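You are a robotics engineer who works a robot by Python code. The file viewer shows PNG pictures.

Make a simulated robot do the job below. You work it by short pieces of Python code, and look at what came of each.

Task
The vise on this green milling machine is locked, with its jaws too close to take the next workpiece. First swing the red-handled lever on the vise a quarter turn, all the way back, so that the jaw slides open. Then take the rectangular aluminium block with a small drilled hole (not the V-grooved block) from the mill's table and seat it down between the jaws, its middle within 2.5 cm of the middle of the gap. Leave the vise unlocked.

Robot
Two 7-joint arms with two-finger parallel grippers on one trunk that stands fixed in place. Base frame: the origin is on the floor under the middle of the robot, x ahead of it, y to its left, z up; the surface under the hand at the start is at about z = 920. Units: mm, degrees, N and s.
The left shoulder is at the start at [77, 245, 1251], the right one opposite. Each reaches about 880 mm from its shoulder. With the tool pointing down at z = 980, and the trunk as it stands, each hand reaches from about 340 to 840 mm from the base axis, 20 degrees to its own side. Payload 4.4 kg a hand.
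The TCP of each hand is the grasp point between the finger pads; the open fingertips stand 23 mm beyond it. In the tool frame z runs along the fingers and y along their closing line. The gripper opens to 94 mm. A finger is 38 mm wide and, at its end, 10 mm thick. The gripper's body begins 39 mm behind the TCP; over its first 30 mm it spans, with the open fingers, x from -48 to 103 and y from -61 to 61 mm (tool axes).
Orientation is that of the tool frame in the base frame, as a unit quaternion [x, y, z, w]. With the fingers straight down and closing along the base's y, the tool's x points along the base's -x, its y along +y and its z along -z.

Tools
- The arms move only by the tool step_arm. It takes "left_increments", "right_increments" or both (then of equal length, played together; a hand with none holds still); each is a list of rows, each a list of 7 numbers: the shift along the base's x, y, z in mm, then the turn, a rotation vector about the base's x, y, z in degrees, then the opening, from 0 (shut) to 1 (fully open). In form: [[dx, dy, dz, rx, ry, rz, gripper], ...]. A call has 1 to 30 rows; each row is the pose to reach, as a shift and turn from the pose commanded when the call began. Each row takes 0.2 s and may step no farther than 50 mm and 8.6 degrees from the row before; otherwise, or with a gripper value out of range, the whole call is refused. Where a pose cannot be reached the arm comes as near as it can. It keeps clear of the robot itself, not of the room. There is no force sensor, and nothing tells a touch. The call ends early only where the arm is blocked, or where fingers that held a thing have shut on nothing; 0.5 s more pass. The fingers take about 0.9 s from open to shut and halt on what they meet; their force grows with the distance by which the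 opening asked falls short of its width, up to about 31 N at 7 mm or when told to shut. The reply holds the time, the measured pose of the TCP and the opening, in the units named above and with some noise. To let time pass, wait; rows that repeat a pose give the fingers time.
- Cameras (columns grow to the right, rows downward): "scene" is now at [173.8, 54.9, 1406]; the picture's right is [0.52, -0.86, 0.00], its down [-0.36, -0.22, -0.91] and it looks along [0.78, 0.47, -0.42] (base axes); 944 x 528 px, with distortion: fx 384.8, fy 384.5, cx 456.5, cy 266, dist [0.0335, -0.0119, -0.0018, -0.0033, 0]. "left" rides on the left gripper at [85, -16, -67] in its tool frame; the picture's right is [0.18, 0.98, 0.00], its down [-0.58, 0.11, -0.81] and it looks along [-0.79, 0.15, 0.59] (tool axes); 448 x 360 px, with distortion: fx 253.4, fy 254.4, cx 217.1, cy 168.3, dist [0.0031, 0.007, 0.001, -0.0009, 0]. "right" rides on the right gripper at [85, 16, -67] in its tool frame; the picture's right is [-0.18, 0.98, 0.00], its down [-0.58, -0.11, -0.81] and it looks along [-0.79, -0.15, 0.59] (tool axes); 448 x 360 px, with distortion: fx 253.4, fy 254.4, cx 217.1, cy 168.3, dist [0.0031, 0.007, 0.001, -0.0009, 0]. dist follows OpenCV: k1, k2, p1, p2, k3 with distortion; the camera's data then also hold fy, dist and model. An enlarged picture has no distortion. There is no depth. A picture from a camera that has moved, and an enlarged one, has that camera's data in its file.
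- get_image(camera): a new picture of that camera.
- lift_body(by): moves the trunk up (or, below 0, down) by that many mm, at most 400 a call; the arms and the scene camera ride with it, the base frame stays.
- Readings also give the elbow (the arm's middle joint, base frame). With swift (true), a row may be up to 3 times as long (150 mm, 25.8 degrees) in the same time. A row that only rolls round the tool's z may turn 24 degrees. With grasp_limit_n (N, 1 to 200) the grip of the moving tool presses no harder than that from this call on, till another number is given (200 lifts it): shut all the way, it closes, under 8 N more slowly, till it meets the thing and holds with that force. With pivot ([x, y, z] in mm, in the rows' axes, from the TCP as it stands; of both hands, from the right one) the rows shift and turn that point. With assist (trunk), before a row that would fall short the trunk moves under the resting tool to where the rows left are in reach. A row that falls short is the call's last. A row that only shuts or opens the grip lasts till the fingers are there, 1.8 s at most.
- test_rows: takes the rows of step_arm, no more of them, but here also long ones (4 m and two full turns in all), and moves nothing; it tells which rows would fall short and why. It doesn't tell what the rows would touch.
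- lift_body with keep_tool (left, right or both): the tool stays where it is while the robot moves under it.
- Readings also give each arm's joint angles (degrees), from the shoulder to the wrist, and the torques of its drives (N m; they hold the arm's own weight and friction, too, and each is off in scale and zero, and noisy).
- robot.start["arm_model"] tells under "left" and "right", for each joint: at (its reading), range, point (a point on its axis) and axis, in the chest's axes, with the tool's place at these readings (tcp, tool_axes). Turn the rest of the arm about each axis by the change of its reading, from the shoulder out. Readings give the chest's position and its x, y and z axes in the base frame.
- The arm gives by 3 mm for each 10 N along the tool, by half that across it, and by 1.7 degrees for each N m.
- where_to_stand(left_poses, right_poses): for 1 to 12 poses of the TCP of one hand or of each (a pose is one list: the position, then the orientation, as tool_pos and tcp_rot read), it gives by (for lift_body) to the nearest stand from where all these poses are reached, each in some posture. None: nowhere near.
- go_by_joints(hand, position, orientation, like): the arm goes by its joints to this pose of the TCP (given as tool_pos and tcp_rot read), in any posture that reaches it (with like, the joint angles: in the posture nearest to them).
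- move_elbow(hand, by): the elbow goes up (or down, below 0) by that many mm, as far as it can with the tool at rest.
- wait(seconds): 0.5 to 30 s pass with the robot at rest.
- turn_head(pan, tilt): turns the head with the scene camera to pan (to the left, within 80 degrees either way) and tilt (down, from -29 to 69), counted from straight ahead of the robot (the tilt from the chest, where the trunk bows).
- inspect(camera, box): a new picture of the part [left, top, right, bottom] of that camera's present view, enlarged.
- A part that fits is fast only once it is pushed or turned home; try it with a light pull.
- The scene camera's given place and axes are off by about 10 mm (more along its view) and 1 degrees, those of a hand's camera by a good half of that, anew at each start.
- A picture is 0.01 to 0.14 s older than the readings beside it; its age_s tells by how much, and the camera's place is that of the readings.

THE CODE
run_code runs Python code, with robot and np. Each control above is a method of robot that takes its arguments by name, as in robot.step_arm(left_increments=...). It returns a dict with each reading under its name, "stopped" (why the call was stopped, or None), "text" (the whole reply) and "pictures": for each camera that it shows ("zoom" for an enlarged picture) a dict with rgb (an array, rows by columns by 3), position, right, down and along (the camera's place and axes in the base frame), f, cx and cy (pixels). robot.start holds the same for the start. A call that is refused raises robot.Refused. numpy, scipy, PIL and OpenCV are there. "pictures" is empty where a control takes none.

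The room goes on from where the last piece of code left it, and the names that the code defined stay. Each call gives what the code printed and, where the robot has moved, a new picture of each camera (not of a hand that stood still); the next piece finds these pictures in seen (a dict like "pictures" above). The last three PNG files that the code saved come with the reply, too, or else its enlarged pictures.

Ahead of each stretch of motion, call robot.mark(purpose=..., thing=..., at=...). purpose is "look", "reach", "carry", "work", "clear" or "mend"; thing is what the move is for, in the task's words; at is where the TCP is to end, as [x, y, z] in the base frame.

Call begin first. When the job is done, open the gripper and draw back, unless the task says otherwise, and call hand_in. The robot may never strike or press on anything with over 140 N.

Request:
begin()

```text
The code runs in /workdir/runs/start0.
t: 0.0
left_tool_pos: [401.4, 452.4, 1434.9]
left_tcp_rot: [0.0, 1.0, 0.0, 0.0]
left_finger_gap: 93.9
left_joint angles: [16.4, 125.3, 14.0, 98.6, 130.5, -106.9, 20.7]
left_joint torques: [8.47, 15.33, 7.13, -4.73, -0.04, -0.01, 0.08]
left_elbow: [89.0, 544.8, 1476.6]
right_tool_pos: [542.8, -43.2, 1457.5]
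right_tcp_rot: [0.0, 1.0, 0.0, 0.001]
right_finger_gap: 94.1
right_joint angles: [116.9, 44.0, -60.6, 79.3, -65.0, 115.2, -110.0]
right_joint torques: [26.32, 6.77, 7.5, -4.11, 0.06, -0.14, 0.01]
right_elbow: [411.3, -322.0, 1460.6]
trunk travel left (down, up): [-261.0, 127.0]
chest position: [49.8, -0.6, 1252.6]
chest axes: [[0.9968, 0.0002, -0.0794], [-0.0002, 1.0, 0.0], [0.0794, 0.0, 0.9968]]
head pan, tilt: [31.2, 25.0]
at 0 s; pictures: scene, right, left
```

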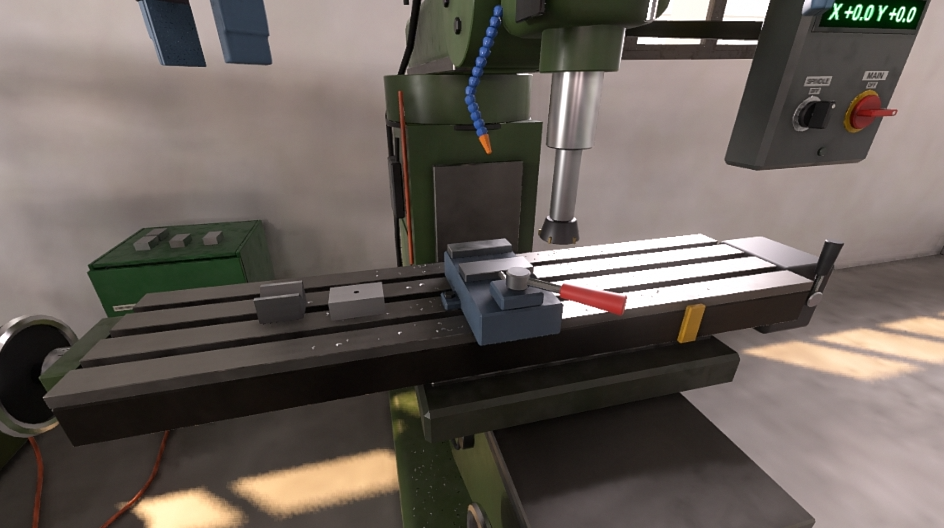

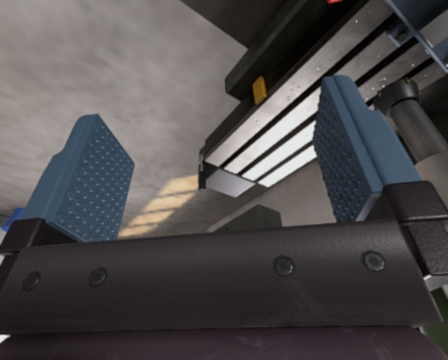

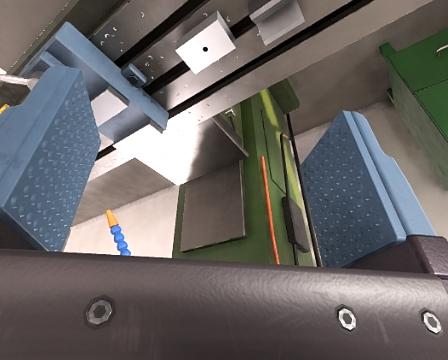

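```python
import numpy as np, json
from PIL import Image
s=robot.start
print(s.keys())
for k,v in s['pictures'].items():
    print(k,{a:(b if a!='rgb' else b.shape) for a,b in v.items()})
print(s['arm_model'])
z1=robot.inspect(camera='scene',box=[420,210,650,360])
z2=robot.inspect(camera='scene',box=[240,250,420,350])
for z in (z1,z2):
    print({a:(b if a!='rgb' else b.shape) for a,b in z['pictures']['zoom'].items()})
```

```text
dict_keys(['stopped', 'text', 't', 'left_tool_pos', 'left_tcp_rot', 'left_finger_gap', 'left_joint angles', 'left_joint torques', 'left_elbow', 'right_tool_pos', 'right_tcp_rot', 'right_finger_gap', 'right_joint angles', 'right_joint torques', 'right_elbow', 'trunk travel left (down, up)', 'chest position', 'chest axes', 'head pan, tilt', 'pictures', 'arm_model'])
scene {'position': array([ 173.8,   54.9, 1406. ]), 'right': array([ 0.5182, -0.8553,  0.    ]), 'down': array([-0.3615, -0.2191, -0.9063]), 'along': array([ 0.7751,  0.4696, -0.4227]), 'f': 384.8, 'cx': 456.5, 'cy': 266.0, 'fy': 384.5, 'dist': array([ 0.0335, -0.0119, -0.0018, -0.0033,  0.    ]), 'model': 'radial', 'age_s': 0.084, 'rgb': (528, 944, 3)}
right {'position': array([ 456.9,  -29.5, 1524.1]), 'right': array([ 1.839e-01,  9.829e-01, -4.000e-04]), 'down': array([ 0.5824, -0.1086,  0.8056]), 'along': array([ 0.7918, -0.1484, -0.5925]), 'f': 253.4, 'cx': 217.1, 'cy': 168.3, 'fy': 254.4, 'dist': array([ 0.0031,  0.007 ,  0.001 , -0.0009,  0.    ]), 'model': 'radial', 'age_s': 0.083, 'rgb': (360, 448, 3)}
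left {'position': array([ 317. ,  436.2, 1503.6]), 'right': array([-1.837e-01,  9.830e-01, -4.000e-04]), 'down': array([0.582 , 0.1091, 0.8059]), 'along': array([ 0.7922,  0.1478, -0.5921]), 'f': 253.4, 'cx': 217.1, 'cy': 168.3, 'fy': 254.4, 'dist': array([ 0.0031,  0.007 ,  0.001 , -0.0009,  0.    ]), 'model': 'radial', 'age_s': 0.1, 'rgb': (360, 448, 3)}
{'left': {'at': [16.43, 125.31, 13.97, 98.6, 130.51, -106.88, 20.68], 'range': [[-66.0, 170.0], [-23.0, 147.0], [-147.0, 147.0], [2.0, 144.0], [-164.0, 164.0], [-115.0, 115.0], [-172.0, 172.0]], 'point': [[20.0, 170.8, 0.0], [26.2, 244.5, 0.9], [16.3, 336.6, 64.4], [20.7, 544.5, 227.0], [118.2, 531.8, 286.7], [322.5, 452.4, 371.5], [326.8, 452.4, 316.7]], 'axis': [[0.0, -0.9553, -0.2955], [0.9592, -0.0836, 0.2702], [0.088, -0.8198, -0.5659], [0.4924, 0.5296, -0.6907], [-0.8693, 0.338, -0.3606], [-0.3521, -0.9355, -0.0279], [-0.0794, 0.0001, 0.9968]], 'slides': [False, False, False, False, False, False, False], 'tcp': [335.3, 452.4, 210.0], 'tool_axes': [[-0.9968, 0.0, -0.0794], [0.0, 1.0, -0.0001], [0.0794, -0.0001, -0.9968]]}, 'right': {'at': [116.85, 44.04, -60.6, 79.33, -65.03, 115.16, -109.97], 'range': [[-66.0, 170.0], [-23.0, 147.0], [-147.0, 147.0], [2.0, 144.0], [-164.0, 164.0], [-115.0, 115.0], [-172.0, 172.0]], 'point': [[20.0, -170.8, 0.0], [39.5, -235.4, 30.3], [128.9, -270.5, 88.5], [341.6, -323.1, 235.8], [396.0, -244.1, 299.4], [460.5, -44.2, 404.7], [464.9, -44.2, 349.9]], 'axis': [[0.0, -0.9553, 0.2955], [0.4517, -0.2637, -0.8523], [0.796, -0.3123, 0.5184], [-0.5913, -0.2183, 0.7764], [0.2745, 0.8507, 0.4483], [-0.937, 0.3413, -0.0739], [0.0787, 0.0001, -0.9969]], 'slides': [False, False, False, False, False, False, False], 'tcp': [473.3, -44.2, 243.2], 'tool_axes': [[-0.9969, -0.0003, -0.0787], [-0.0003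, 1.0, 0.0001], [0.0787, 0.0001, -0.9969]]}}
{'position': array([ 173.8,   54.9, 1406. ]), 'right': array([ 0.5182, -0.8553,  0.    ]), 'down': array([-0.3615, -0.2191, -0.9063]), 'along': array([ 0.7751,  0.4696, -0.4227]), 'f': 1341.9, 'cx': 198.9, 'cy': 195.0, 'age_s': 0.084, 'rgb': (523, 944, 3)}
{'position': array([ 173.8,   54.9, 1406. ]), 'right': array([ 0.5182, -0.8553,  0.    ]), 'down': array([-0.3615, -0.2191, -0.9063]), 'along': array([ 0.7751,  0.4696, -0.4227]), 'f': 2013.4, 'cx': 1125.4, 'cy': 83.4, 'age_s': 0.084, 'rgb': (523, 944, 3)}
at 0 s; pictures: 002_zoom.png, 003_zoom.png
```

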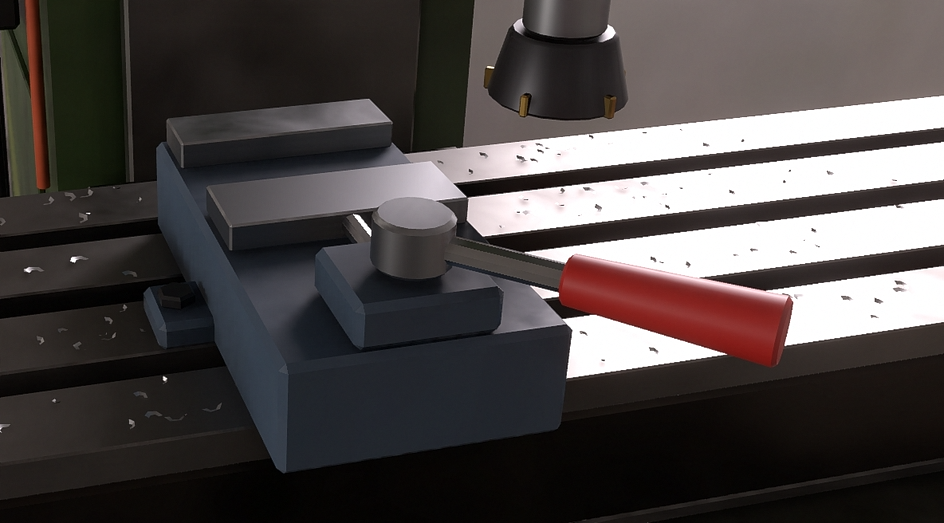

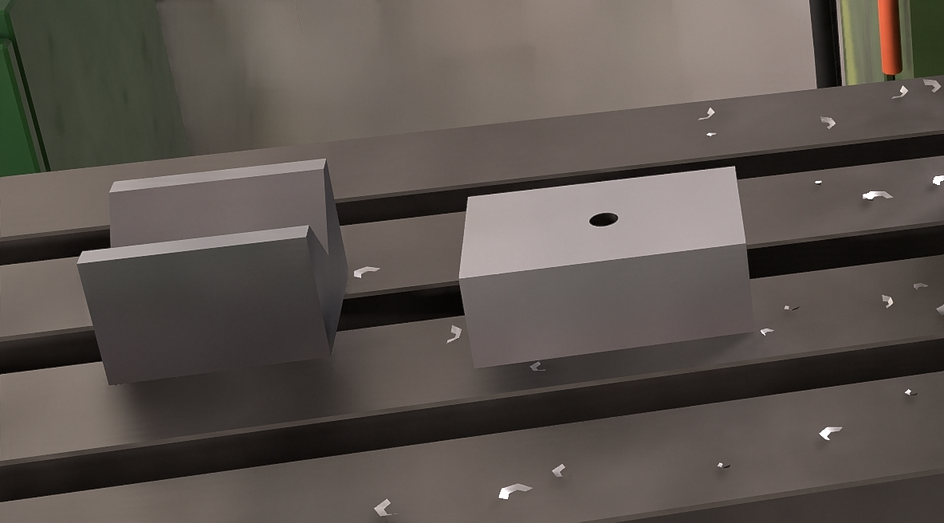

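```python
Z1=z1['pictures']['zoom'];Z2=z2['pictures']['zoom']
z3=robot.inspect(camera='left',box=[160,0,320,110]);Z3=z3['pictures']['zoom']
z4=robot.inspect(camera='left',box=[0,0,200,170]);Z4=z4['pictures']['zoom']
z5=robot.inspect(camera='right',box=[280,0,448,130]);Z5=z5['pictures']['zoom']
for z in (Z3,Z4,Z5):
    print({a:(b if a!='rgb' else b.shape) for a,b in z.items()})
```

```text
{'position': array([ 317. ,  436.2, 1503.6]), 'right': array([-1.837e-01,  9.830e-01, -4.000e-04]), 'down': array([0.582 , 0.1091, 0.8059]), 'along': array([ 0.7922,  0.1478, -0.5921]), 'f': 709.2, 'cx': 159.7, 'cy': 494.9, 'age_s': 0.1, 'rgb': (358, 448, 3)}
{'position': array([ 317. ,  436.2, 1503.6]), 'right': array([-1.837e-01,  9.830e-01, -4.000e-04]), 'down': array([0.582 , 0.1091, 0.8059]), 'along': array([ 0.7922,  0.1478, -0.5921]), 'f': 536.9, 'cx': 470.1, 'cy': 354.7, 'age_s': 0.1, 'rgb': (358, 448, 3)}
{'position': array([ 456.9,  -29.5, 1524.1]), 'right': array([ 1.839e-01,  9.829e-01, -4.000e-04]), 'down': array([ 0.5824, -0.1086,  0.8056]), 'along': array([ 0.7918, -0.1484, -0.5925]), 'f': 680.6, 'cx': -169.1, 'cy': 455.2, 'age_s': 0.083, 'rgb': (358, 448, 3)}
at 0 s; pictures: 004_zoom.png, 005_zoom.png, 006_zoom.png
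```

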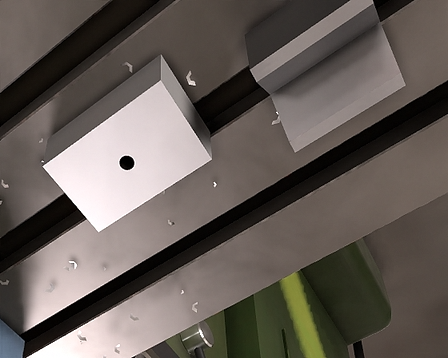

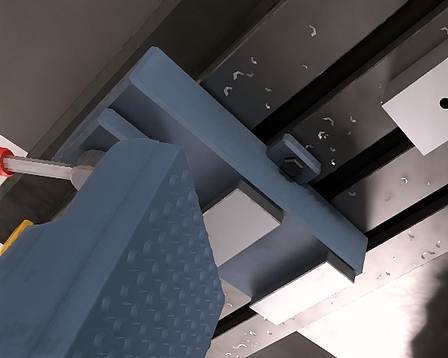

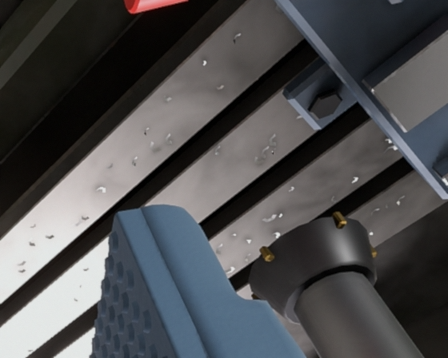

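```python
import cv2
def ray(c,u,v):
    if 'dist' in c and c.get('dist') is not None:
        K=np.array([[c['f'],0,c['cx']],[0,c.get('fy',c['f']),c['cy']],[0,0,1]])
        x,y=cv2.undistortPoints(np.array([[[u,v]]],float),K,np.array(c['dist'],float))[0,0]
    else:
        x=(u-c['cx'])/c['f'];y=(v-c['cy'])/c['f']
    d=np.array(c['along'])+x*np.array(c['right'])+y*np.array(c['down'])
    return np.array(c['position'],float),d/np.linalg.norm(d)
def tri(*obs):
    A=np.zeros((3,3));b=np.zeros(3);R=[]
    for c,u,v in obs:
        p,d=ray(c,u,v);M=np.eye(3)-np.outer(d,d);A+=M;b+=M@p;R.append((p,M))
    X=np.linalg.solve(A,b)
    return X.round(1),[round(float(np.linalg.norm(M@(X-p))),1) for p,M in R]
def onz(c,u,v,z):
    p,d=ray(c,u,v);return (p+d*(z-p[2])/d[2]).round(1)
def proj(c,X):
    q=np.array(X,float)-c['position'];x=q@c['right']/(q@c['along']);y=q@c['down']/(q@c['along'])
    if 'dist' in c:
        k1,k2,p1,p2,k3=c['dist'];r2=x*x+y*y;f=1+k1*r2+k2*r2*r2
        x,y=x*f+2*p1*x*y+p2*(r2+2*x*x),y*f+p1*(r2+2*y*y)+2*p2*x*y
    return np.array([c['cx']+c['f']*x,c['cy']+c.get('fy',c['f'])*y])
print('block')
for a,b in [((468,197),(211,158)),((735,166),(99,231)),((746,243),(43,165)),((459,278),(162,81)),((603,219),(127,162)),((476,368),(161,54))]:
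    print(tri((Z2,*a),(Z3,*b)))
print('vise')
for n,a,b in [('fixed jaw front-left top',(182,142),(327,261)),('fixed back-left',(167,119),(354,282)),('fixed front-right',(391,122),(250,305)),('mov back-left',(207,187),(281,222)),('mov front-left',(230,224),(240,187)),('body front-left top',(285,367),(131,77)),('body front-left bottom',(285,472),(155,47))]:
    print(n,tri((Z1,*a),(Z4,*b)))
for i,z in enumerate([Z1,Z2,Z3,Z4,Z5]):
    Image.fromarray(z['rgb']).resize((z['rgb'].shape[1]*2,z['rgb'].shape[0]*2),Image.LANCZOS).save(f'/tmp/z{i+1}.jpg')
```

```text
block
(array([ 520.9,  499.9, 1119.3]), [5.7, 5.7])
(array([ 577.2,  443.9, 1119.5]), [5.2, 5.2])
(array([ 541. ,  408.1, 1120.6]), [5.2, 5.2])
(array([ 486.1,  465.4, 1119.5]), [5.8, 5.8])
(array([ 531. ,  454.2, 1120. ]), [5.4, 5.4])
(array([ 485.6,  464.6, 1090.4]), [6.3, 6.3])
vise
fixed jaw front-left top (array([ 674.2,  370.6, 1154.8]), [4.0, 4.0])
fixed back-left (array([ 698.4,  394.5, 1153.4]), [4.0, 4.0])
fixed front-right (array([ 748. ,  294.7, 1155.3]), [4.1, 4.1])
mov back-left (array([ 636.6,  334.3, 1154.5]), [4.1, 4.1])
mov front-left (array([ 607. ,  306. , 1155.3]), [4.8, 4.8])
body front-left top (array([ 538.7,  243.5, 1143. ]), [4.5, 4.5])
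body front-left bottom (array([ 540.5,  243. , 1096.2]), [4.4, 4.4])
at 0 s; pictures: none, as the robot has not moved
```

```python
Z6=robot.inspect(camera='scene',box=[480,250,640,330])['pictures']['zoom']
Z7=robot.inspect(camera='scene',box=[430,225,560,300])['pictures']['zoom']
Z8=robot.inspect(camera='scene',box=[400,0,700,260])['pictures']['zoom']
for z in (Z6,Z7,Z8):
    print({a:(b if a!='rgb' else b.shape) for a,b in z.items() if a in('f','cx','cy')})
```

```text
{'f': 2275.9, 'cx': -139.2, 'cy': 119.3}
{'f': 2682.3, 'cx': 203.2, 'cy': 285.5}
{'f': 785.6, 'cx': 282.2, 'cy': 534.5}
at 0 s; pictures: 007_zoom.png, 008_zoom.png, 009_zoom.png
```

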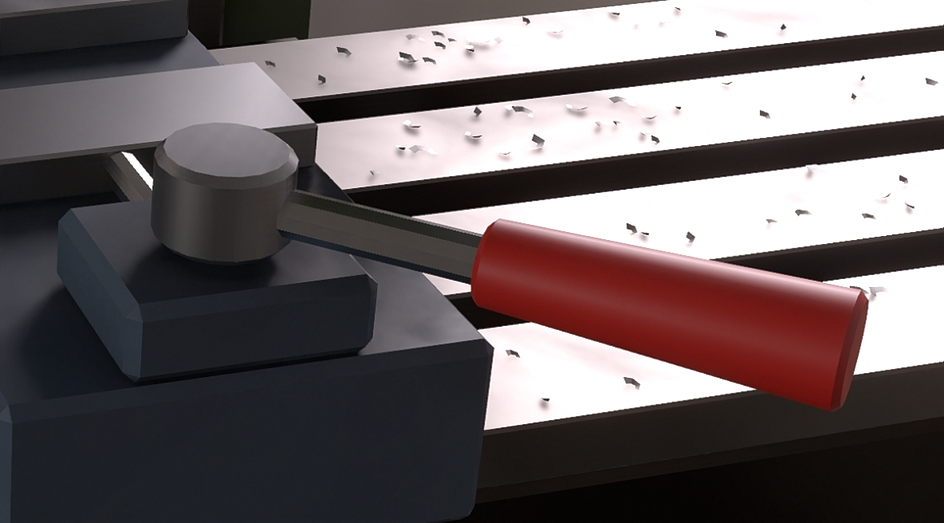

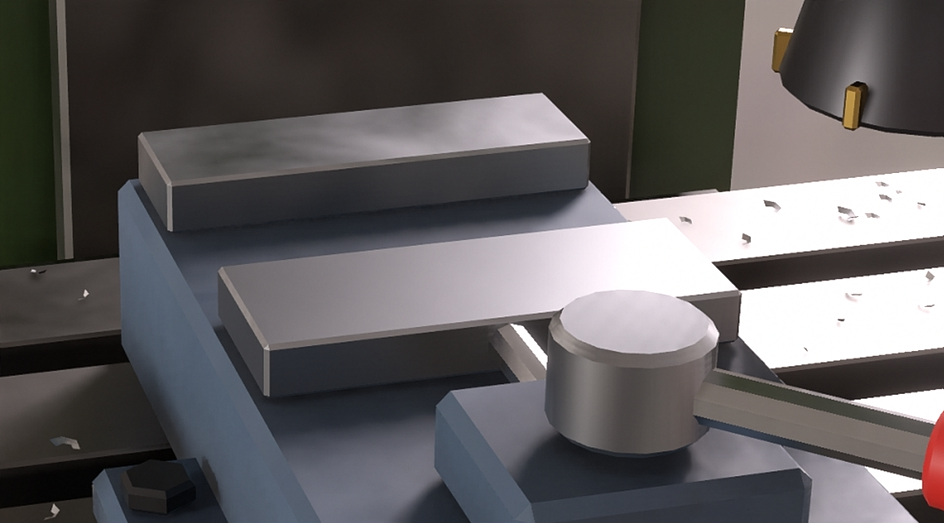

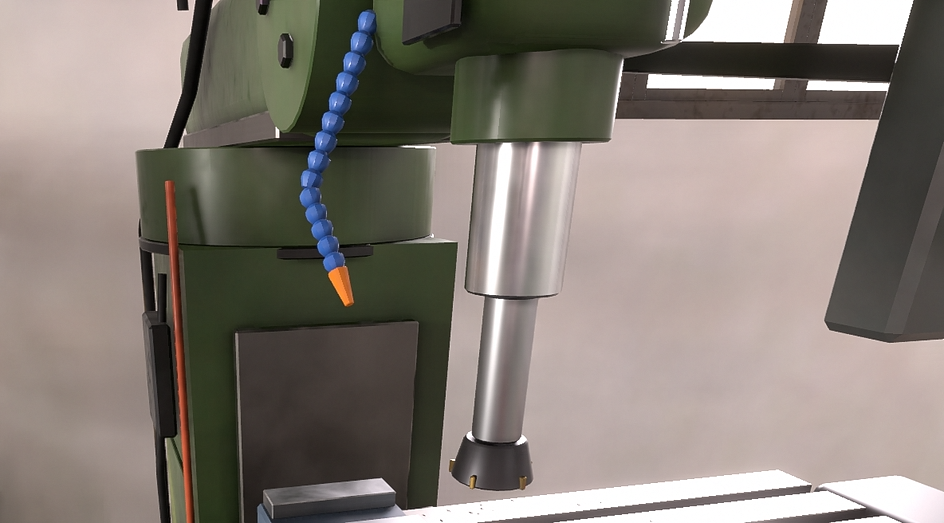

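```python
Z9=robot.inspect(camera='left',box=[0,10,100,90])['pictures']['zoom']
Z10=robot.inspect(camera='left',box=[80,70,180,150])['pictures']['zoom']
Z11=robot.inspect(camera='left',box=[70,180,170,260])['pictures']['zoom']
Z12=robot.inspect(camera='right',box=[368,0,448,70])['pictures']['zoom']
Z13=robot.inspect(camera='right',box=[290,0,370,60])['pictures']['zoom']
Z14=robot.inspect(camera='right',box=[180,50,320,210])['pictures']['zoom']
def save(zs,name,k=2):
    im=np.hstack([z['rgb'] for z in zs]);Image.fromarray(im).resize((im.shape[1]*k,im.shape[0]*k),Image.LANCZOS).save(name)
save([Z9,Z10],'a.png');save([Z11,Z12],'b.png');save([Z13,Z14],'c.png')
```

```text
at 0 s; pictures: a.png, b.png, c.png
```

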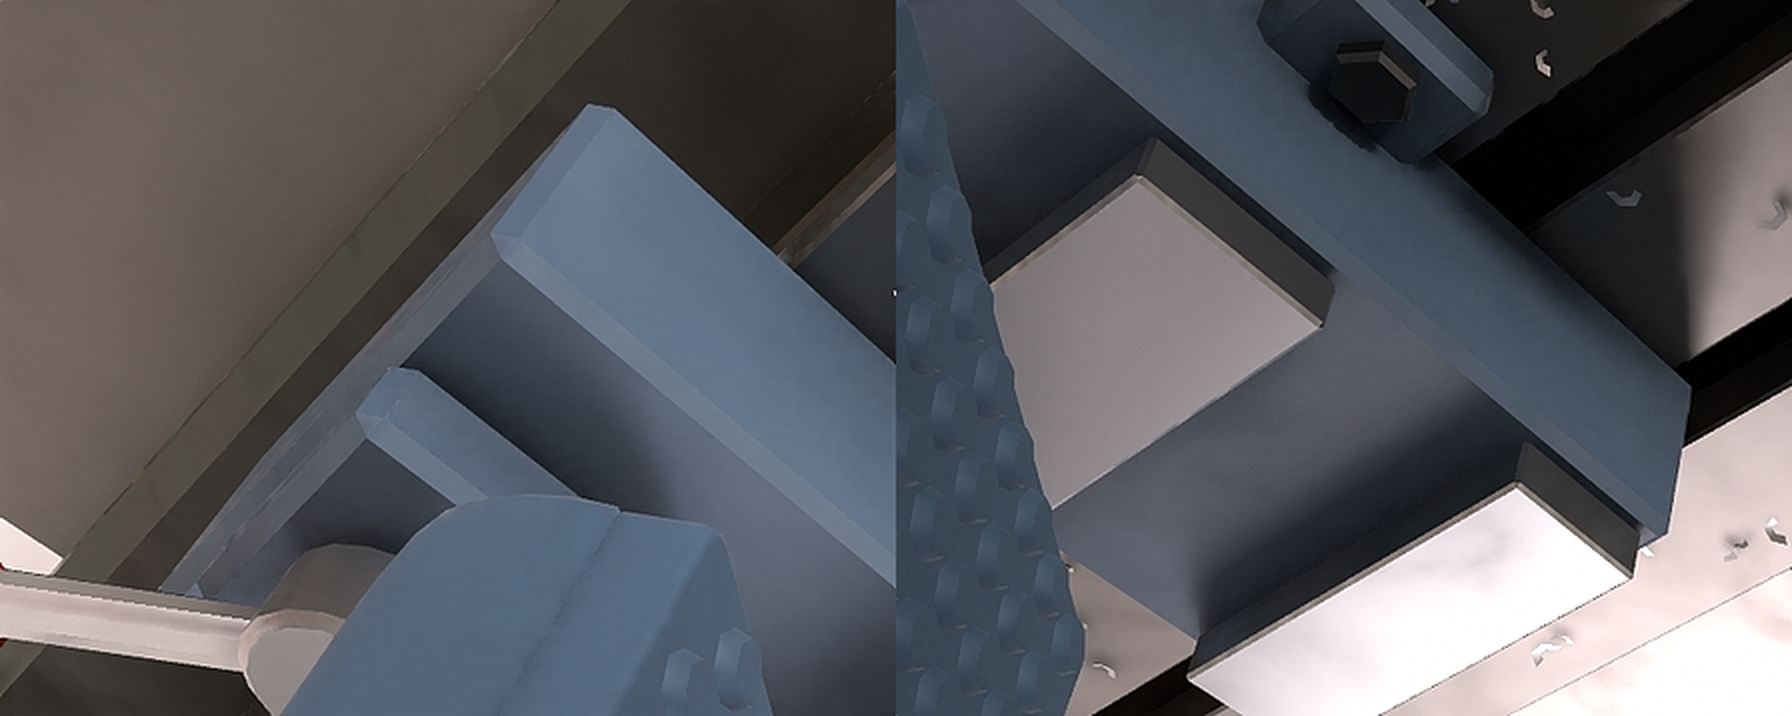

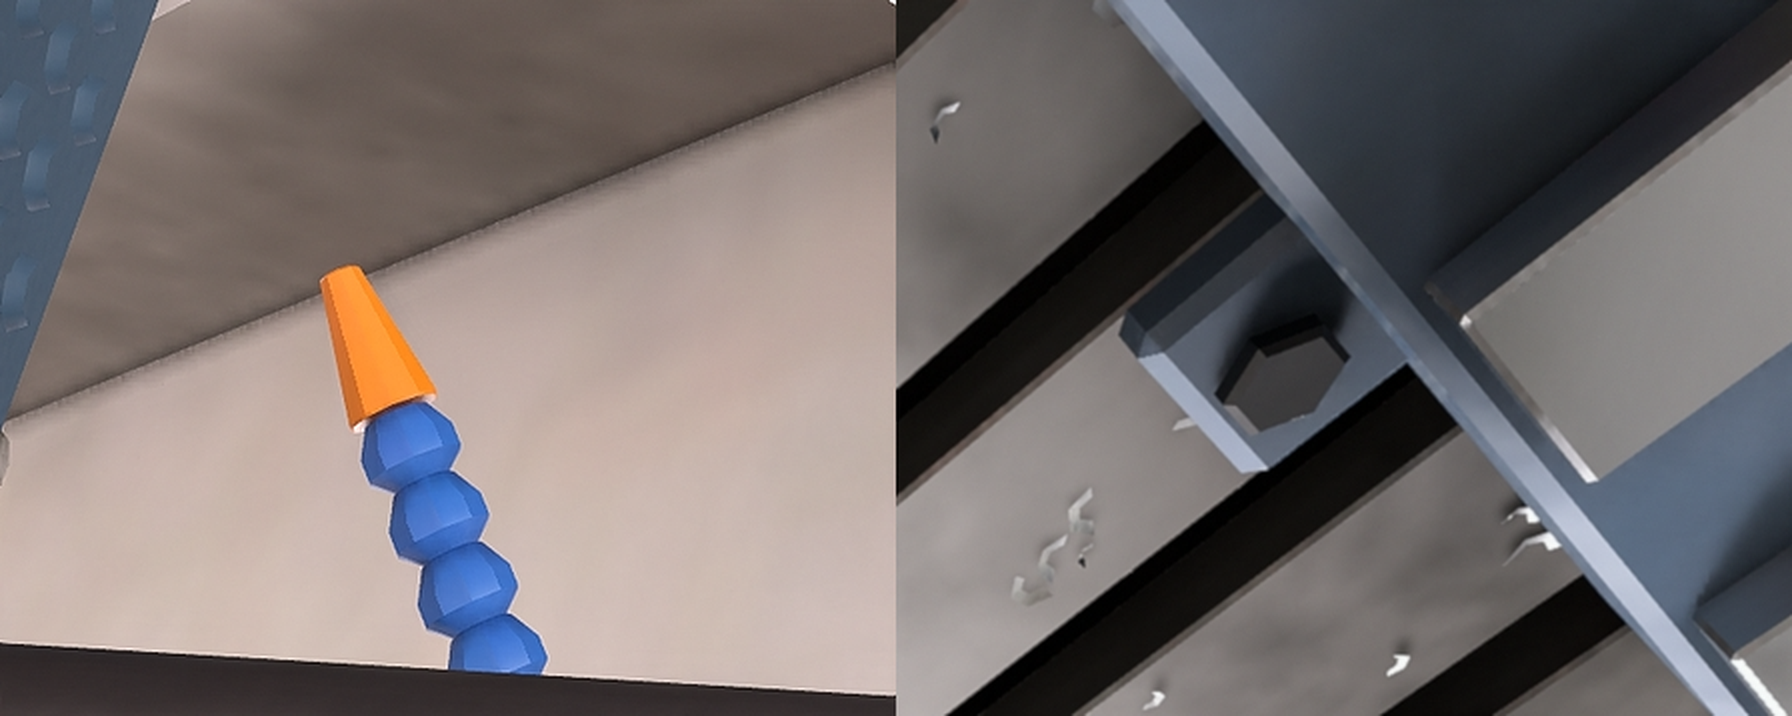

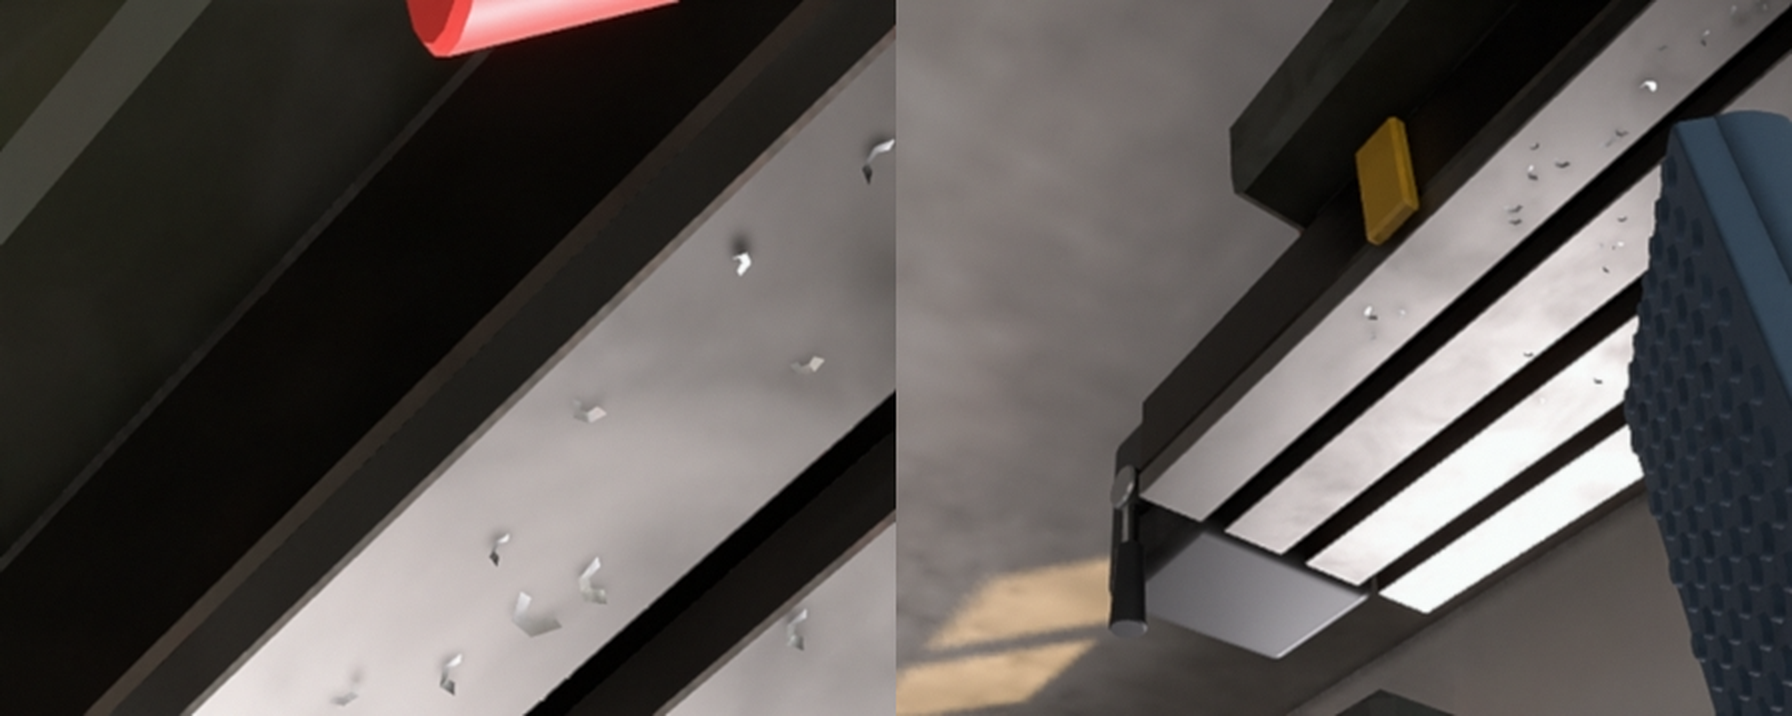

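```python
from scipy.optimize import least_squares
from scipy.spatial.transform import Rotation as Rot
for z in (Z1,Z2,Z6,Z7,Z8): z['cam']='scene'
for z in (Z3,Z4,Z9,Z10,Z11): z['cam']='left'
for z in (Z5,Z12,Z13,Z14): z['cam']='right'
def corr(c,e):
    # e: 6 values in the camera's own axes
    B=np.array([c['right'],c['down'],c['along']],float).T
    U,_,Vt=np.linalg.svd(B);B=U@Vt
    B2=B@Rot.from_rotvec(np.radians(e[3:])).as_matrix()
    d=dict(c);d['position']=np.array(c['position'])+B@e[:3];d['right'],d['down'],d['along']=B2.T
    return d
names=['x0','y0','th','w','tf','g','tm','zj','zb','bx','by','bth','L','W','zt','ztab']
P0=dict(x0=711,y0=333,th=-45,w=53,tf=32,g=50,tm=40,zj=1155,zb=1143,bx=531,by=454,bth=-45,L=80,W=50,zt=1120,ztab=1088)
def M(P,u,v,z):
    t=np.radians(P['th']);return np.array([P['x0']+u*np.cos(t)-v*np.sin(t),P['y0']+u*np.sin(t)+v*np.cos(t),z])
def Bk(P,a,b,z):
    t=np.radians(P['bth']);u=a*P['L']/2;v=b*P['W']/2;return np.array([P['bx']+u*np.cos(t)-v*np.sin(t),P['by']+u*np.sin(t)+v*np.cos(t),z])
pts={
'fBL':lambda P:M(P,-P['w'],P['tf'],P['zj']),'fBR':lambda P:M(P,P['w'],P['tf'],P['zj']),
'fFL':lambda P:M(P,-P['w'],0,P['zj']),'fFR':lambda P:M(P,P['w'],0,P['zj']),
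'fFLb':lambda P:M(P,-P['w'],0,P['zb']),'fFRb':lambda P:M(P,P['w'],0,P['zb']),
'mBL':lambda P:M(P,-P['w'],-P['g'],P['zj']),'mBR':lambda P:M(P,P['w'],-P['g'],P['zj']),
'mFL':lambda P:M(P,-P['w'],-P['g']-P['tm'],P['zj']),'mFR':lambda P:M(P,P['w'],-P['g']-P['tm'],P['zj']),
'mFLb':lambda P:M(P,-P['w'],-P['g']-P['tm'],P['zb']),'mFRb':lambda P:M(P,P['w'],-P['g']-P['tm'],P['zb']),
'bBL':lambda P:Bk(P,-1,1,P['zt']),'bBR':lambda P:Bk(P,1,1,P['zt']),'bFR':lambda P:Bk(P,1,-1,P['zt']),'bFL':lambda P:Bk(P,-1,-1,P['zt']),
'bH':lambda P:Bk(P,0,0,P['zt']),'bFLb':lambda P:Bk(P,-1,-1,P['ztab']),'bFRb':lambda P:Bk(P,1,-1,P['ztab']),'bBLb':lambda P:Bk(P,-1,1,P['ztab'])}
h=lambda x,y:((x-896)/2-.25,y/2-.25)
obs=[(Z7,'fBL',140,133),(Z7,'fBR',543,93),(Z7,'fFR',590,140),(Z7,'fFL',169,184),(Z7,'fFLb',170,232),(Z7,'fFRb',588,187),
(Z7,'mBL',219,268),(Z7,'mBR',668,218),(Z7,'mFR',740,291),(Z7,'mFL',267,348),(Z7,'mFLb',267,397),
(Z10,'mFL',*h(1138,176)),(Z10,'mBL',*h(1322,326)),(Z10,'mFLb',*h(1153,138)),(Z10,'fFL',*h(1518,483)),(Z10,'fBL',*h(1632,577)),(Z10,'fFR',*h(1188,677)),(Z10,'fFLb',*h(1525,444)),(Z10,'fFRb',*h(1197,640)),
(Z12,'mFR',*h(1463,322)),(Z12,'mBR',*h(1592,483)),(Z12,'mFRb',*h(1429,288)),(Z12,'fFR',*h(1735,660)),(Z12,'fFRb',*h(1698,612)),
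(Z2,'bBL',468,197),(Z2,'bBR',735,166),(Z2,'bFR',746,243),(Z2,'bFL',459,278),(Z2,'bH',603.5,219),(Z2,'bFLb',476,368),(Z2,'bFRb',753,332),
(Z3,'bBL',211,158),(Z3,'bBR',99,231),(Z3,'bFR',43,165),(Z3,'bFL',162,81),(Z3,'bH',126.5,162.5),(Z3,'bFLb',161,54),(Z3,'bBLb',210,130)]
cams=['scene','left','right']
sig={'scene':np.array([6,6,9,.6,.6,.6]),'left':np.array([3.5,3.5,5,.35,.35,.35]),'right':np.array([3.5,3.5,5,.35,.35,.35])}
def fit(obs,P0,show=True):
    names=list(P0)
    def unpack(x):
        return dict(zip(names,x[:len(names)])),{c:x[len(names)+6*i:len(names)+6*i+6] for i,c in enumerate(cams)}
    def res(x):
        P,E=unpack(x);r=[]
        for o in obs:
            c,n,u,v=o[:4];sg=o[4] if len(o)>4 else max(1.0,c['f']/1300)
            r+=list((proj(corr(c,E[c['cam']]),pts[n](P))-[u,v])/sg)
        for c in cams:r+=list(E[c]/sig[c])
        return np.array(r)
    s=least_squares(res,np.r_[[P0[n] for n in names],np.zeros(18)])
    P,E=unpack(s.x);sd=np.sqrt(np.diag(np.linalg.pinv(s.jac.T@s.jac)))
    if show:
        print({n:(round(P[n],1),round(sd[i],1)) for i,n in enumerate(names)}.__repr__().replace('np.float64',''));print({c:E[c].round(2) for c in cams});print('rms',np.sqrt(np.mean(s.fun**2)).round(2),'max',np.abs(s.fun).max().round(2))
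    return P,E,s
P,E,sol=fit(obs,P0)
C=lambda c:corr(c,E[c['cam']])
def toM(X):
    t=np.radians(P['th']);d=np.array(X[:2])-[P['x0'],P['y0']];return np.array([d@[np.cos(t),np.sin(t)],d@[-np.sin(t),np.cos(t)],X[2]]).round(1)
for n,o in [('nozzle',[(Z8,350,305),(Z11,170,135)]),('rod at hub',[(Z6,287,213),(Z9,122,320)]),('rod at handle',[(Z6,483,260),(Z4,7,162)]),('cutter tooth',[(Z1,525,105),(Z5,340,220)]),('cutter tooth2',[(Z1,610,106),(Z5,340,220)])]:
    X,e=tri(*[(C(c),u,v) for c,u,v in o]);print(n,X,toM(X),e)
for z in (1175,1180,1185,1190,1195):
    X=onz(C(Z6),226,149,z);print('hub top',X,toM(X))
```

```text
{'x0': ((713.6), (5.4)), 'y0': ((334.5), (3.5)), 'th': ((-44.7), (0.2)), 'w': ((54.4), (0.6)), 'tf': ((34.1), (0.6)), 'g': ((50.6), (0.7)), 'tm': ((41.5), (0.6)), 'zj': ((1150.8), (4.9)), 'zb': ((1139.0), (5.0)), 'bx': ((530.8), (4.0)), 'by': ((456.6), (4.1)), 'bth': ((-45.0), (0.3)), 'L': ((79.5), (0.9)), 'W': ((49.1), (0.7)), 'zt': ((1117.5), (5.3)), 'ztab': ((1087.2), (5.5))}
{'scene': array([ 1.76,  3.16, -8.23, -0.17, -0.52,  0.32]), 'left': array([-0.54, -1.29,  7.67, -0.16, -0.03, -0.07]), 'right': array([ 1.18,  2.09, -7.  , -0.19,  0.1 ,  0.18])}
rms 0.65 max 1.75
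nozzle [ 723.7  330.4 1308.8] [  10.1    4.2 1308.8] [0.2, 0.2]
rod at hub [ 597.5  203.9 1173.2] [   9.5 -174.5 1173.2] [1.0, 1.0]
rod at handle [ 599.9  161.  1171. ] [  41.4 -203.2 1171. ] [0.3, 0.3]
cutter tooth [ 753.9  230.1 1173.1] [ 102.1  -45.8 1173.1] [0.4, 0.4]
cutter tooth2 [ 723.   193.5 1200.8] [ 105.9  -93.5 1200.8] [13.8, 13.8]
hub top [ 615.2  226.8 1175. ] [   5.9 -145.7 1175. ]
hub top [ 605.5  223.  1180. ] [   1.7 -155.3 1180. ]
hub top [ 595.9  219.2 1185. ] [  -2.4 -164.7 1185. ]
hub top [ 586.2  215.3 1190. ] [  -6.6 -174.3 1190. ]
hub top [ 576.5  211.5 1195. ] [ -10.8 -183.9 1195. ]
at 0 s; pictures: none, as the robot has not moved
```

```python
for z in (1168,1172,1176):
    for n,u,v in [('rod hub',287,213),('h0',490,263),('h1',852,350)]:
        X=onz(C(Z6),u,v,z);print(n,X,toM(X))
# handle radius
X=onz(C(Z6),852,350,1172);dep=(X-C(Z6)['position'])@C(Z6)['along'];print('dia',np.hypot(863-835,288-411)*dep/Z6['f'])
print('end in right cam',proj(C(Z13),X)*2)
for n,o in [('hose1',[(Z8,332,260),(Z11,205,222)]),('hose3',[(Z8,321,229),(Z11,234,294)]),('V1',[(Z2,326,160),(Z3,295,152)]),('V2',[(Z2,112,182),(Z3,405,86)]),('V3',[(Z2,307,238),(Z3,250,68)])]:
    X,e=tri(*[(C(c),u,v) for c,u,v in o]);print(n,X,toM(X),e)
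X,e=tri((C(Z1),565,27),(C(Z5),327,298));print('spindle',X,toM(X),e)
AM=s['arm_model']
def fk(hand,q,st):
    m=AM[hand];T=np.eye(4);pp=[]
    for i in range(7):
        p=np.array(m['point'][i]);pp.append(T[:3,:3]@p+T[:3,3])
        R=Rot.from_rotvec(np.radians(q[i]-m['at'][i])*np.array(m['axis'][i])/np.linalg.norm(m['axis'][i])).as_matrix()
        A=np.eye(4);A[:3,:3]=R;A[:3,3]=p-R@p;T=T@A
    Bc=np.array(st['chest axes']).T;pc=np.array(st['chest position'])
    return Bc@(T[:3,:3]@m['tcp']+T[:3,3])+pc,Bc@T[:3,:3]@np.array(m['tool_axes']).T,np.array([Bc@p+pc for p in pp])
for hnd in ('left','right'):
    p,R,pp=fk(hnd,s[hnd+'_joint angles'],s);print(p.round(1),R.round(2),pp.round(0))
print(robot.test_rows(right_increments=[[56,155,-215,0,0,88,0.6],[56,155,-285,0,0,88,0.6],[-20,190,-285,0,0,43,0.6],[-51,268,-285,0,0,-2,0.6]])['text'])
```

```text
rod hub [ 605.1  207.2 1168. ] [  12.5 -166.8 1168. ]
h0 [ 605.5  160.7 1168. ] [  45.6 -199.5 1168. ]
h1 [ 606.9   87.1 1168. ] [  98.4 -250.8 1168. ]
rod hub [ 597.8  204.6 1172. ] [   9.2 -173.8 1172. ]
h0 [ 598.1  158.9 1172. ] [  41.6 -206.  1172. ]
h1 [ 599.5   86.5 1172. ] [  93.5 -256.4 1172. ]
rod hub [ 590.4  201.9 1176. ] [   5.8 -180.9 1176. ]
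h0 [ 590.8  157.  1176. ] [  37.7 -212.5 1176. ]
h1 [ 592.1   85.9 1176. ] [  88.7 -262.1 1176. ]
dia 24.960976322096062
end in right cam [443.96107498 -80.20254174]
hose1 [ 727.2  348.9 1339.8] [-5.0000e-01  1.9800e+01  1.3398e+03] [0.8, 0.8]
hose3 [ 734.8  362.8 1361.6] [  -4.9   35.  1361.6] [0.3, 0.3]
V1 [ 503.3  543.5 1126.9] [-2.9650e+02  4.0000e-01  1.1269e+03] [0.3, 0.3]
V2 [ 460.7  585.7 1127.5] [-3.5650e+02  4.0000e-01  1.1275e+03] [0.7, 0.7]
V3 [ 467.9  507.9 1127. ] [-296.6  -49.8 1127. ] [0.1, 0.1]
spindle [ 789.3  224.8 1202.2] [ 131.   -24.6 1202.2] [0.3, 0.3]
[ 400.6  451.9 1435.2] [[-1. -0. -0.]
 [-0.  1.  0.]
 [ 0.  0. -1.]] [[  70.  170. 1251.]
 [  76.  244. 1251.]
 [  71.  336. 1315.]
 [  88.  544. 1477.]
 [ 190.  531. 1529.]
 [ 401.  452. 1597.]
 [ 401.  452. 1542.]]
[ 540.6  -44.4 1457.8] [[-1. -0. -0.]
 [-0.  1. -0.]
 [ 0. -0. -1.]] [[  70. -171. 1251.]
 [  92. -236. 1280.]
 [ 185. -271. 1331.]
 [ 409. -323. 1461.]
 [ 468. -244. 1520.]
 [ 541.  -44. 1620.]
 [ 541.  -44. 1565.]]
right hand would fall short: row 1, 2, 3 (row 1: joint 7 at its end (1 is at the shoulder); short by 66.0 mm and 22.0 degrees; another posture of the arm reaches the last pose; with assist the robot looks for a place from which the rows are in reach)
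at 0 s; pictures: scene
```

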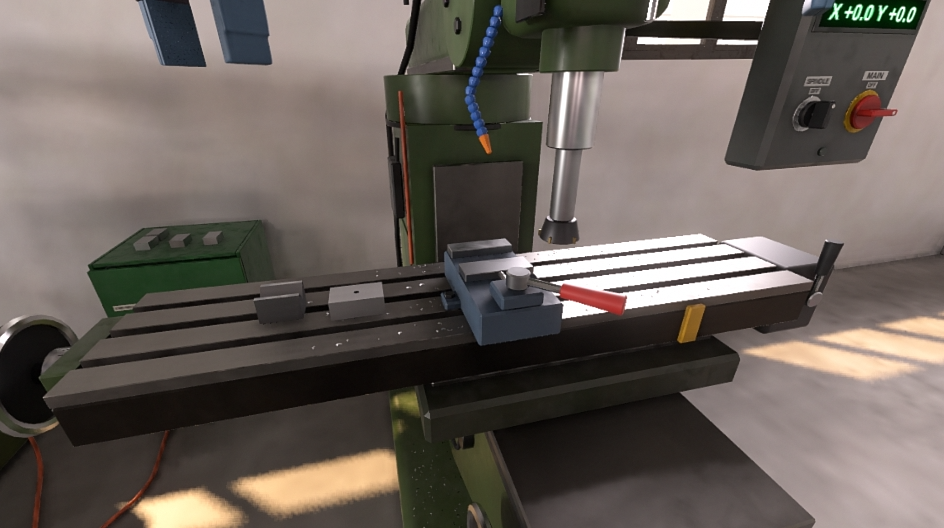

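```python
HUB=np.array([600.,221.,1172.]);RG=103
def lev(a,r=RG,dz=0): return HUB+[r*np.cos(np.radians(a)),r*np.sin(np.radians(a)),dz]
for hnd,y0 in (('right',-90),('left',90),('left',-90)):
    p0=np.array(s[hnd+'_tool_pos'])
    rows=[list(lev(-90,dz=60)-p0)+[0,0,y0,.6]]+[list(lev(-90-k)-p0)+[0,0,y0-k,.6] for k in (0,30,60,90)]
    print(hnd,y0,robot.test_rows(**{hnd+'_increments':[[float(x) for x in r] for r in rows]})['text'])
```

```text
right -90 every row is in reach
left 90 left hand would fall short: row 1, 2, 3, 4, 5 (row 1: joint 1, 2 at its end (1 is at the shoulder); short by 126.0 mm and 26.0 degrees; another posture of the arm reaches the last pose; with assist the robot looks for a place from which the rows are in reach)
left -90 left hand would fall short: row 1, 2, 3, 4, 5 (row 1: joint 1, 2 at its end (1 is at the shoulder); short by 126.0 mm and 26.0 degrees; another posture of the arm reaches the last pose; with assist the robot looks for a place from which the rows are in reach)
at 0 s; pictures: scene
```

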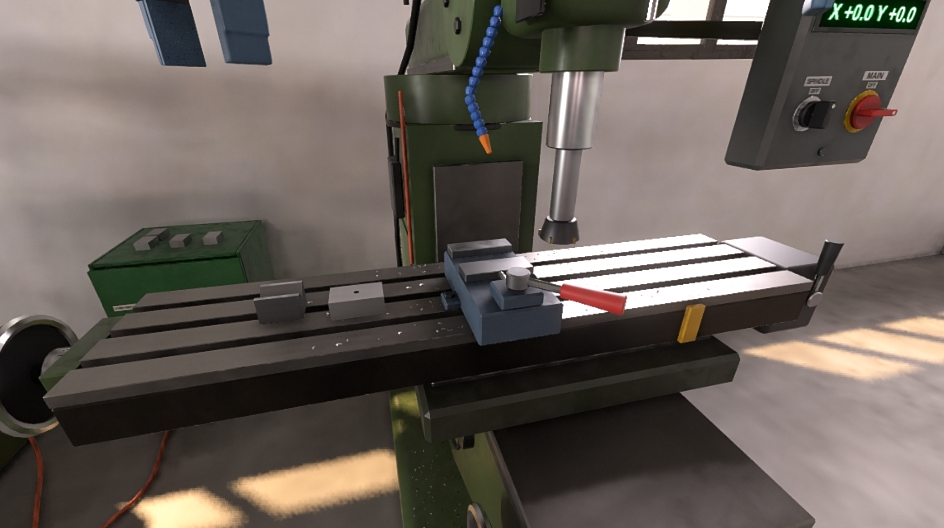

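```python
ST=dict(s)
R0=Rot.from_quat([0,1,0,0])
CMD={'left':(np.array(s['left_tool_pos'],float),R0),'right':(np.array(s['right_tool_pos'],float),R0)}
Rz=lambda a:Rot.from_euler('z',a,degrees=True)
def rows_for(hand,poses):
    p0,r0=CMD[hand]
    return [[float(x) for x in list(np.array(p)-p0)+list((r*r0.inv()).as_rotvec(degrees=True))+[g]] for p,r,g in poses]
def steps(hand,poses):
    pp=[CMD[hand]]+[(p,r) for p,r,g in poses]
    return max(np.linalg.norm(np.array(b[0])-a[0]) for a,b in zip(pp,pp[1:])),max(np.degrees((b[1]*a[1].inv()).magnitude()) for a,b in zip(pp,pp[1:]))
def go(**kw):
    args={}
    for hnd in ('left','right'):
        if hnd in kw: args[hnd+'_increments']=rows_for(hnd,kw[hnd])
    r=robot.step_arm(**args,**{k:v for k,v in kw.items() if k not in('left','right')})
    for hnd in ('left','right'):
        if hnd in kw: CMD[hnd]=(np.array(kw[hnd][-1][0],float),kw[hnd][-1][1])
    ST.update(r);print(r['text']);print('stopped:',r['stopped']);return r
def ease(n): 
    t=np.arange(1,n+1)/n;return 0.5*(t*t*(3-2*t))+0.5*t
def bez(ps,t):
    ps=[np.array(p,float) for p in ps]
    while len(ps)>1: ps=[a*(1-t)+b*t for a,b in zip(ps,ps[1:])]
    return ps[0]
p0=CMD['right'][0];p1=lev(-90,dz=55)
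path=[(bez([p0,p0+[5,20,-110],p1+[0,-10,50],p1],t),Rz(-90*t)*R0,1-0.35*t) for t in ease(14)]
print(steps('right',path))
robot.mark(purpose='reach',thing='red-handled lever',at=[float(x) for x in lev(-90)])
r=go(right=path)
```

```text
(np.float64(29.397214170149642), np.float64(8.002915451895044))
t: 3.4
left_tool_pos: [401.3, 452.4, 1435.0]
left_tcp_rot: [0.0, 1.0, 0.0, 0.0]
left_finger_gap: 93.9
left_joint angles: [16.3, 125.3, 13.9, 98.7, 130.5, -106.8, 20.7]
left_joint torques: [8.52, 14.54, 7.09, -4.74, -0.07, 0.0, 0.12]
left_elbow: [87.2, 544.5, 1477.7]
right_tool_pos: [599.4, 117.4, 1226.1]
right_tcp_rot: [0.705, 0.709, -0.002, 0.002]
right_finger_gap: 60.9
right_joint angles: [117.6, 22.5, -92.1, 69.5, -61.5, 82.5, -23.6]
right_joint torques: [29.78, 11.16, 7.73, -4.63, 0.01, -0.14, 0.07]
right_elbow: [440.7, -187.0, 1420.7]
right joints allow a turn about the tool's z of: [210.0, -150.0]
trunk travel left (down, up): [-261.0, 127.0]
chest position: [50.1, -0.2, 1253.7]
chest axes: [[0.9969, 0.0, -0.0782], [0.0, 1.0, 0.0001], [0.0782, -0.0001, 0.9969]]
head pan, tilt: [31.2, 25.0]
stopped: None
at 3 s; pictures: scene, right
```

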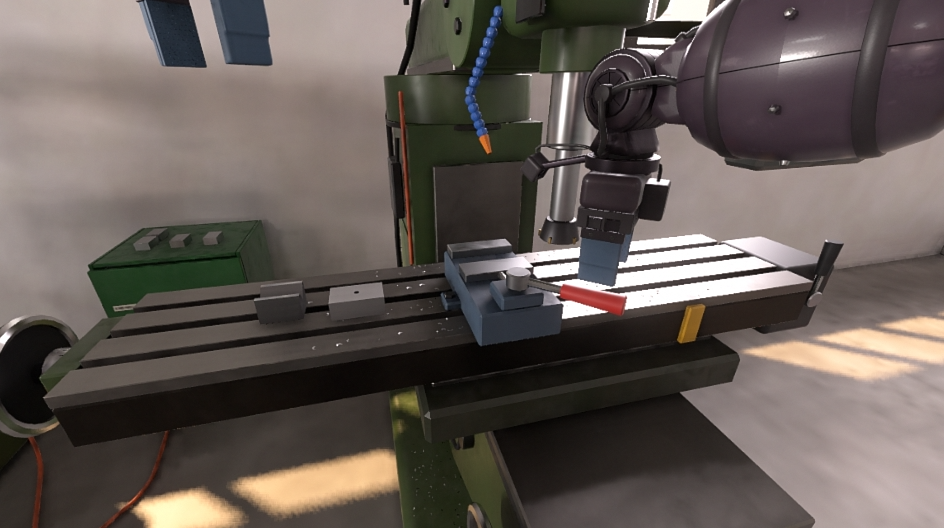

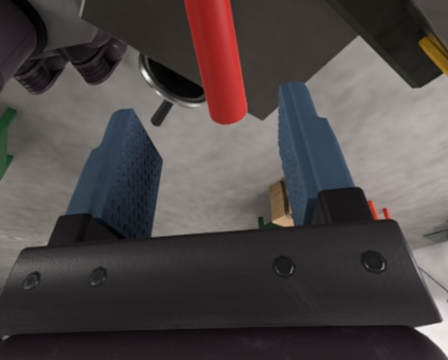

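```python
def zoom(cam,box):
    z=robot.inspect(camera=cam,box=box)['pictures']['zoom'];z['cam']=cam;return z
Z15=zoom('scene',[490,40,720,330])
Z16=zoom('right',[130,0,300,136])
im=Z16['rgb'].astype(int);m=(im[...,0]>im[...,1]+45)&(im[...,0]>90)
for v in (5,60,120,180,240,280):
    xs=np.where(m[v])[0]
    if len(xs):
        a,b=xs.min()-.5,xs.max()+.5
        A=onz(C(Z16),a,v,1172);B=onz(C(Z16),b,v,1172);print(v,a,b,A,B,(A+B)/2)
print('end',proj(C(Z16),[599.5,86.5,1172]))
print({k:Z15[k] for k in('f','cx','cy','position')})
Image.fromarray(Z15['rgb'][:,220:760]).resize((1080,1046),Image.LANCZOS).save('a.png');save([Z16],'b.png')
```

```text
5 142.5 263.5 [ 593.9  160.5 1172. ] [ 614.2  156.8 1172. ] [ 604.05  158.65 1172.  ]
60 154.5 272.5 [ 593.5  151.5 1172. ] [ 614.6  147.6 1172. ] [ 604.05  149.55 1172.  ]
120 167.5 282.5 [ 593.   140.3 1172. ] [ 615.   136.2 1172. ] [ 604.    138.25 1172.  ]
180 181.5 292.5 [ 592.6  127.2 1172. ] [ 615.6  122.9 1172. ] [ 604.1   125.05 1172.  ]
240 194.5 302.5 [ 592.   111.9 1172. ] [ 616.3  107.4 1172. ] [ 604.15  109.65 1172.  ]
280 203.5 308.5 [ 591.5  100.1 1172. ] [ 616.6   95.4 1172. ] [ 604.05   97.75 1172.  ]
end [244.94612707 316.05986663]
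{'f': 700.1, 'cx': 203.2, 'cy': 406.3, 'position': array([ 173.3,   54.8, 1406.7])}
at 3 s; pictures: a.png, b.png
```

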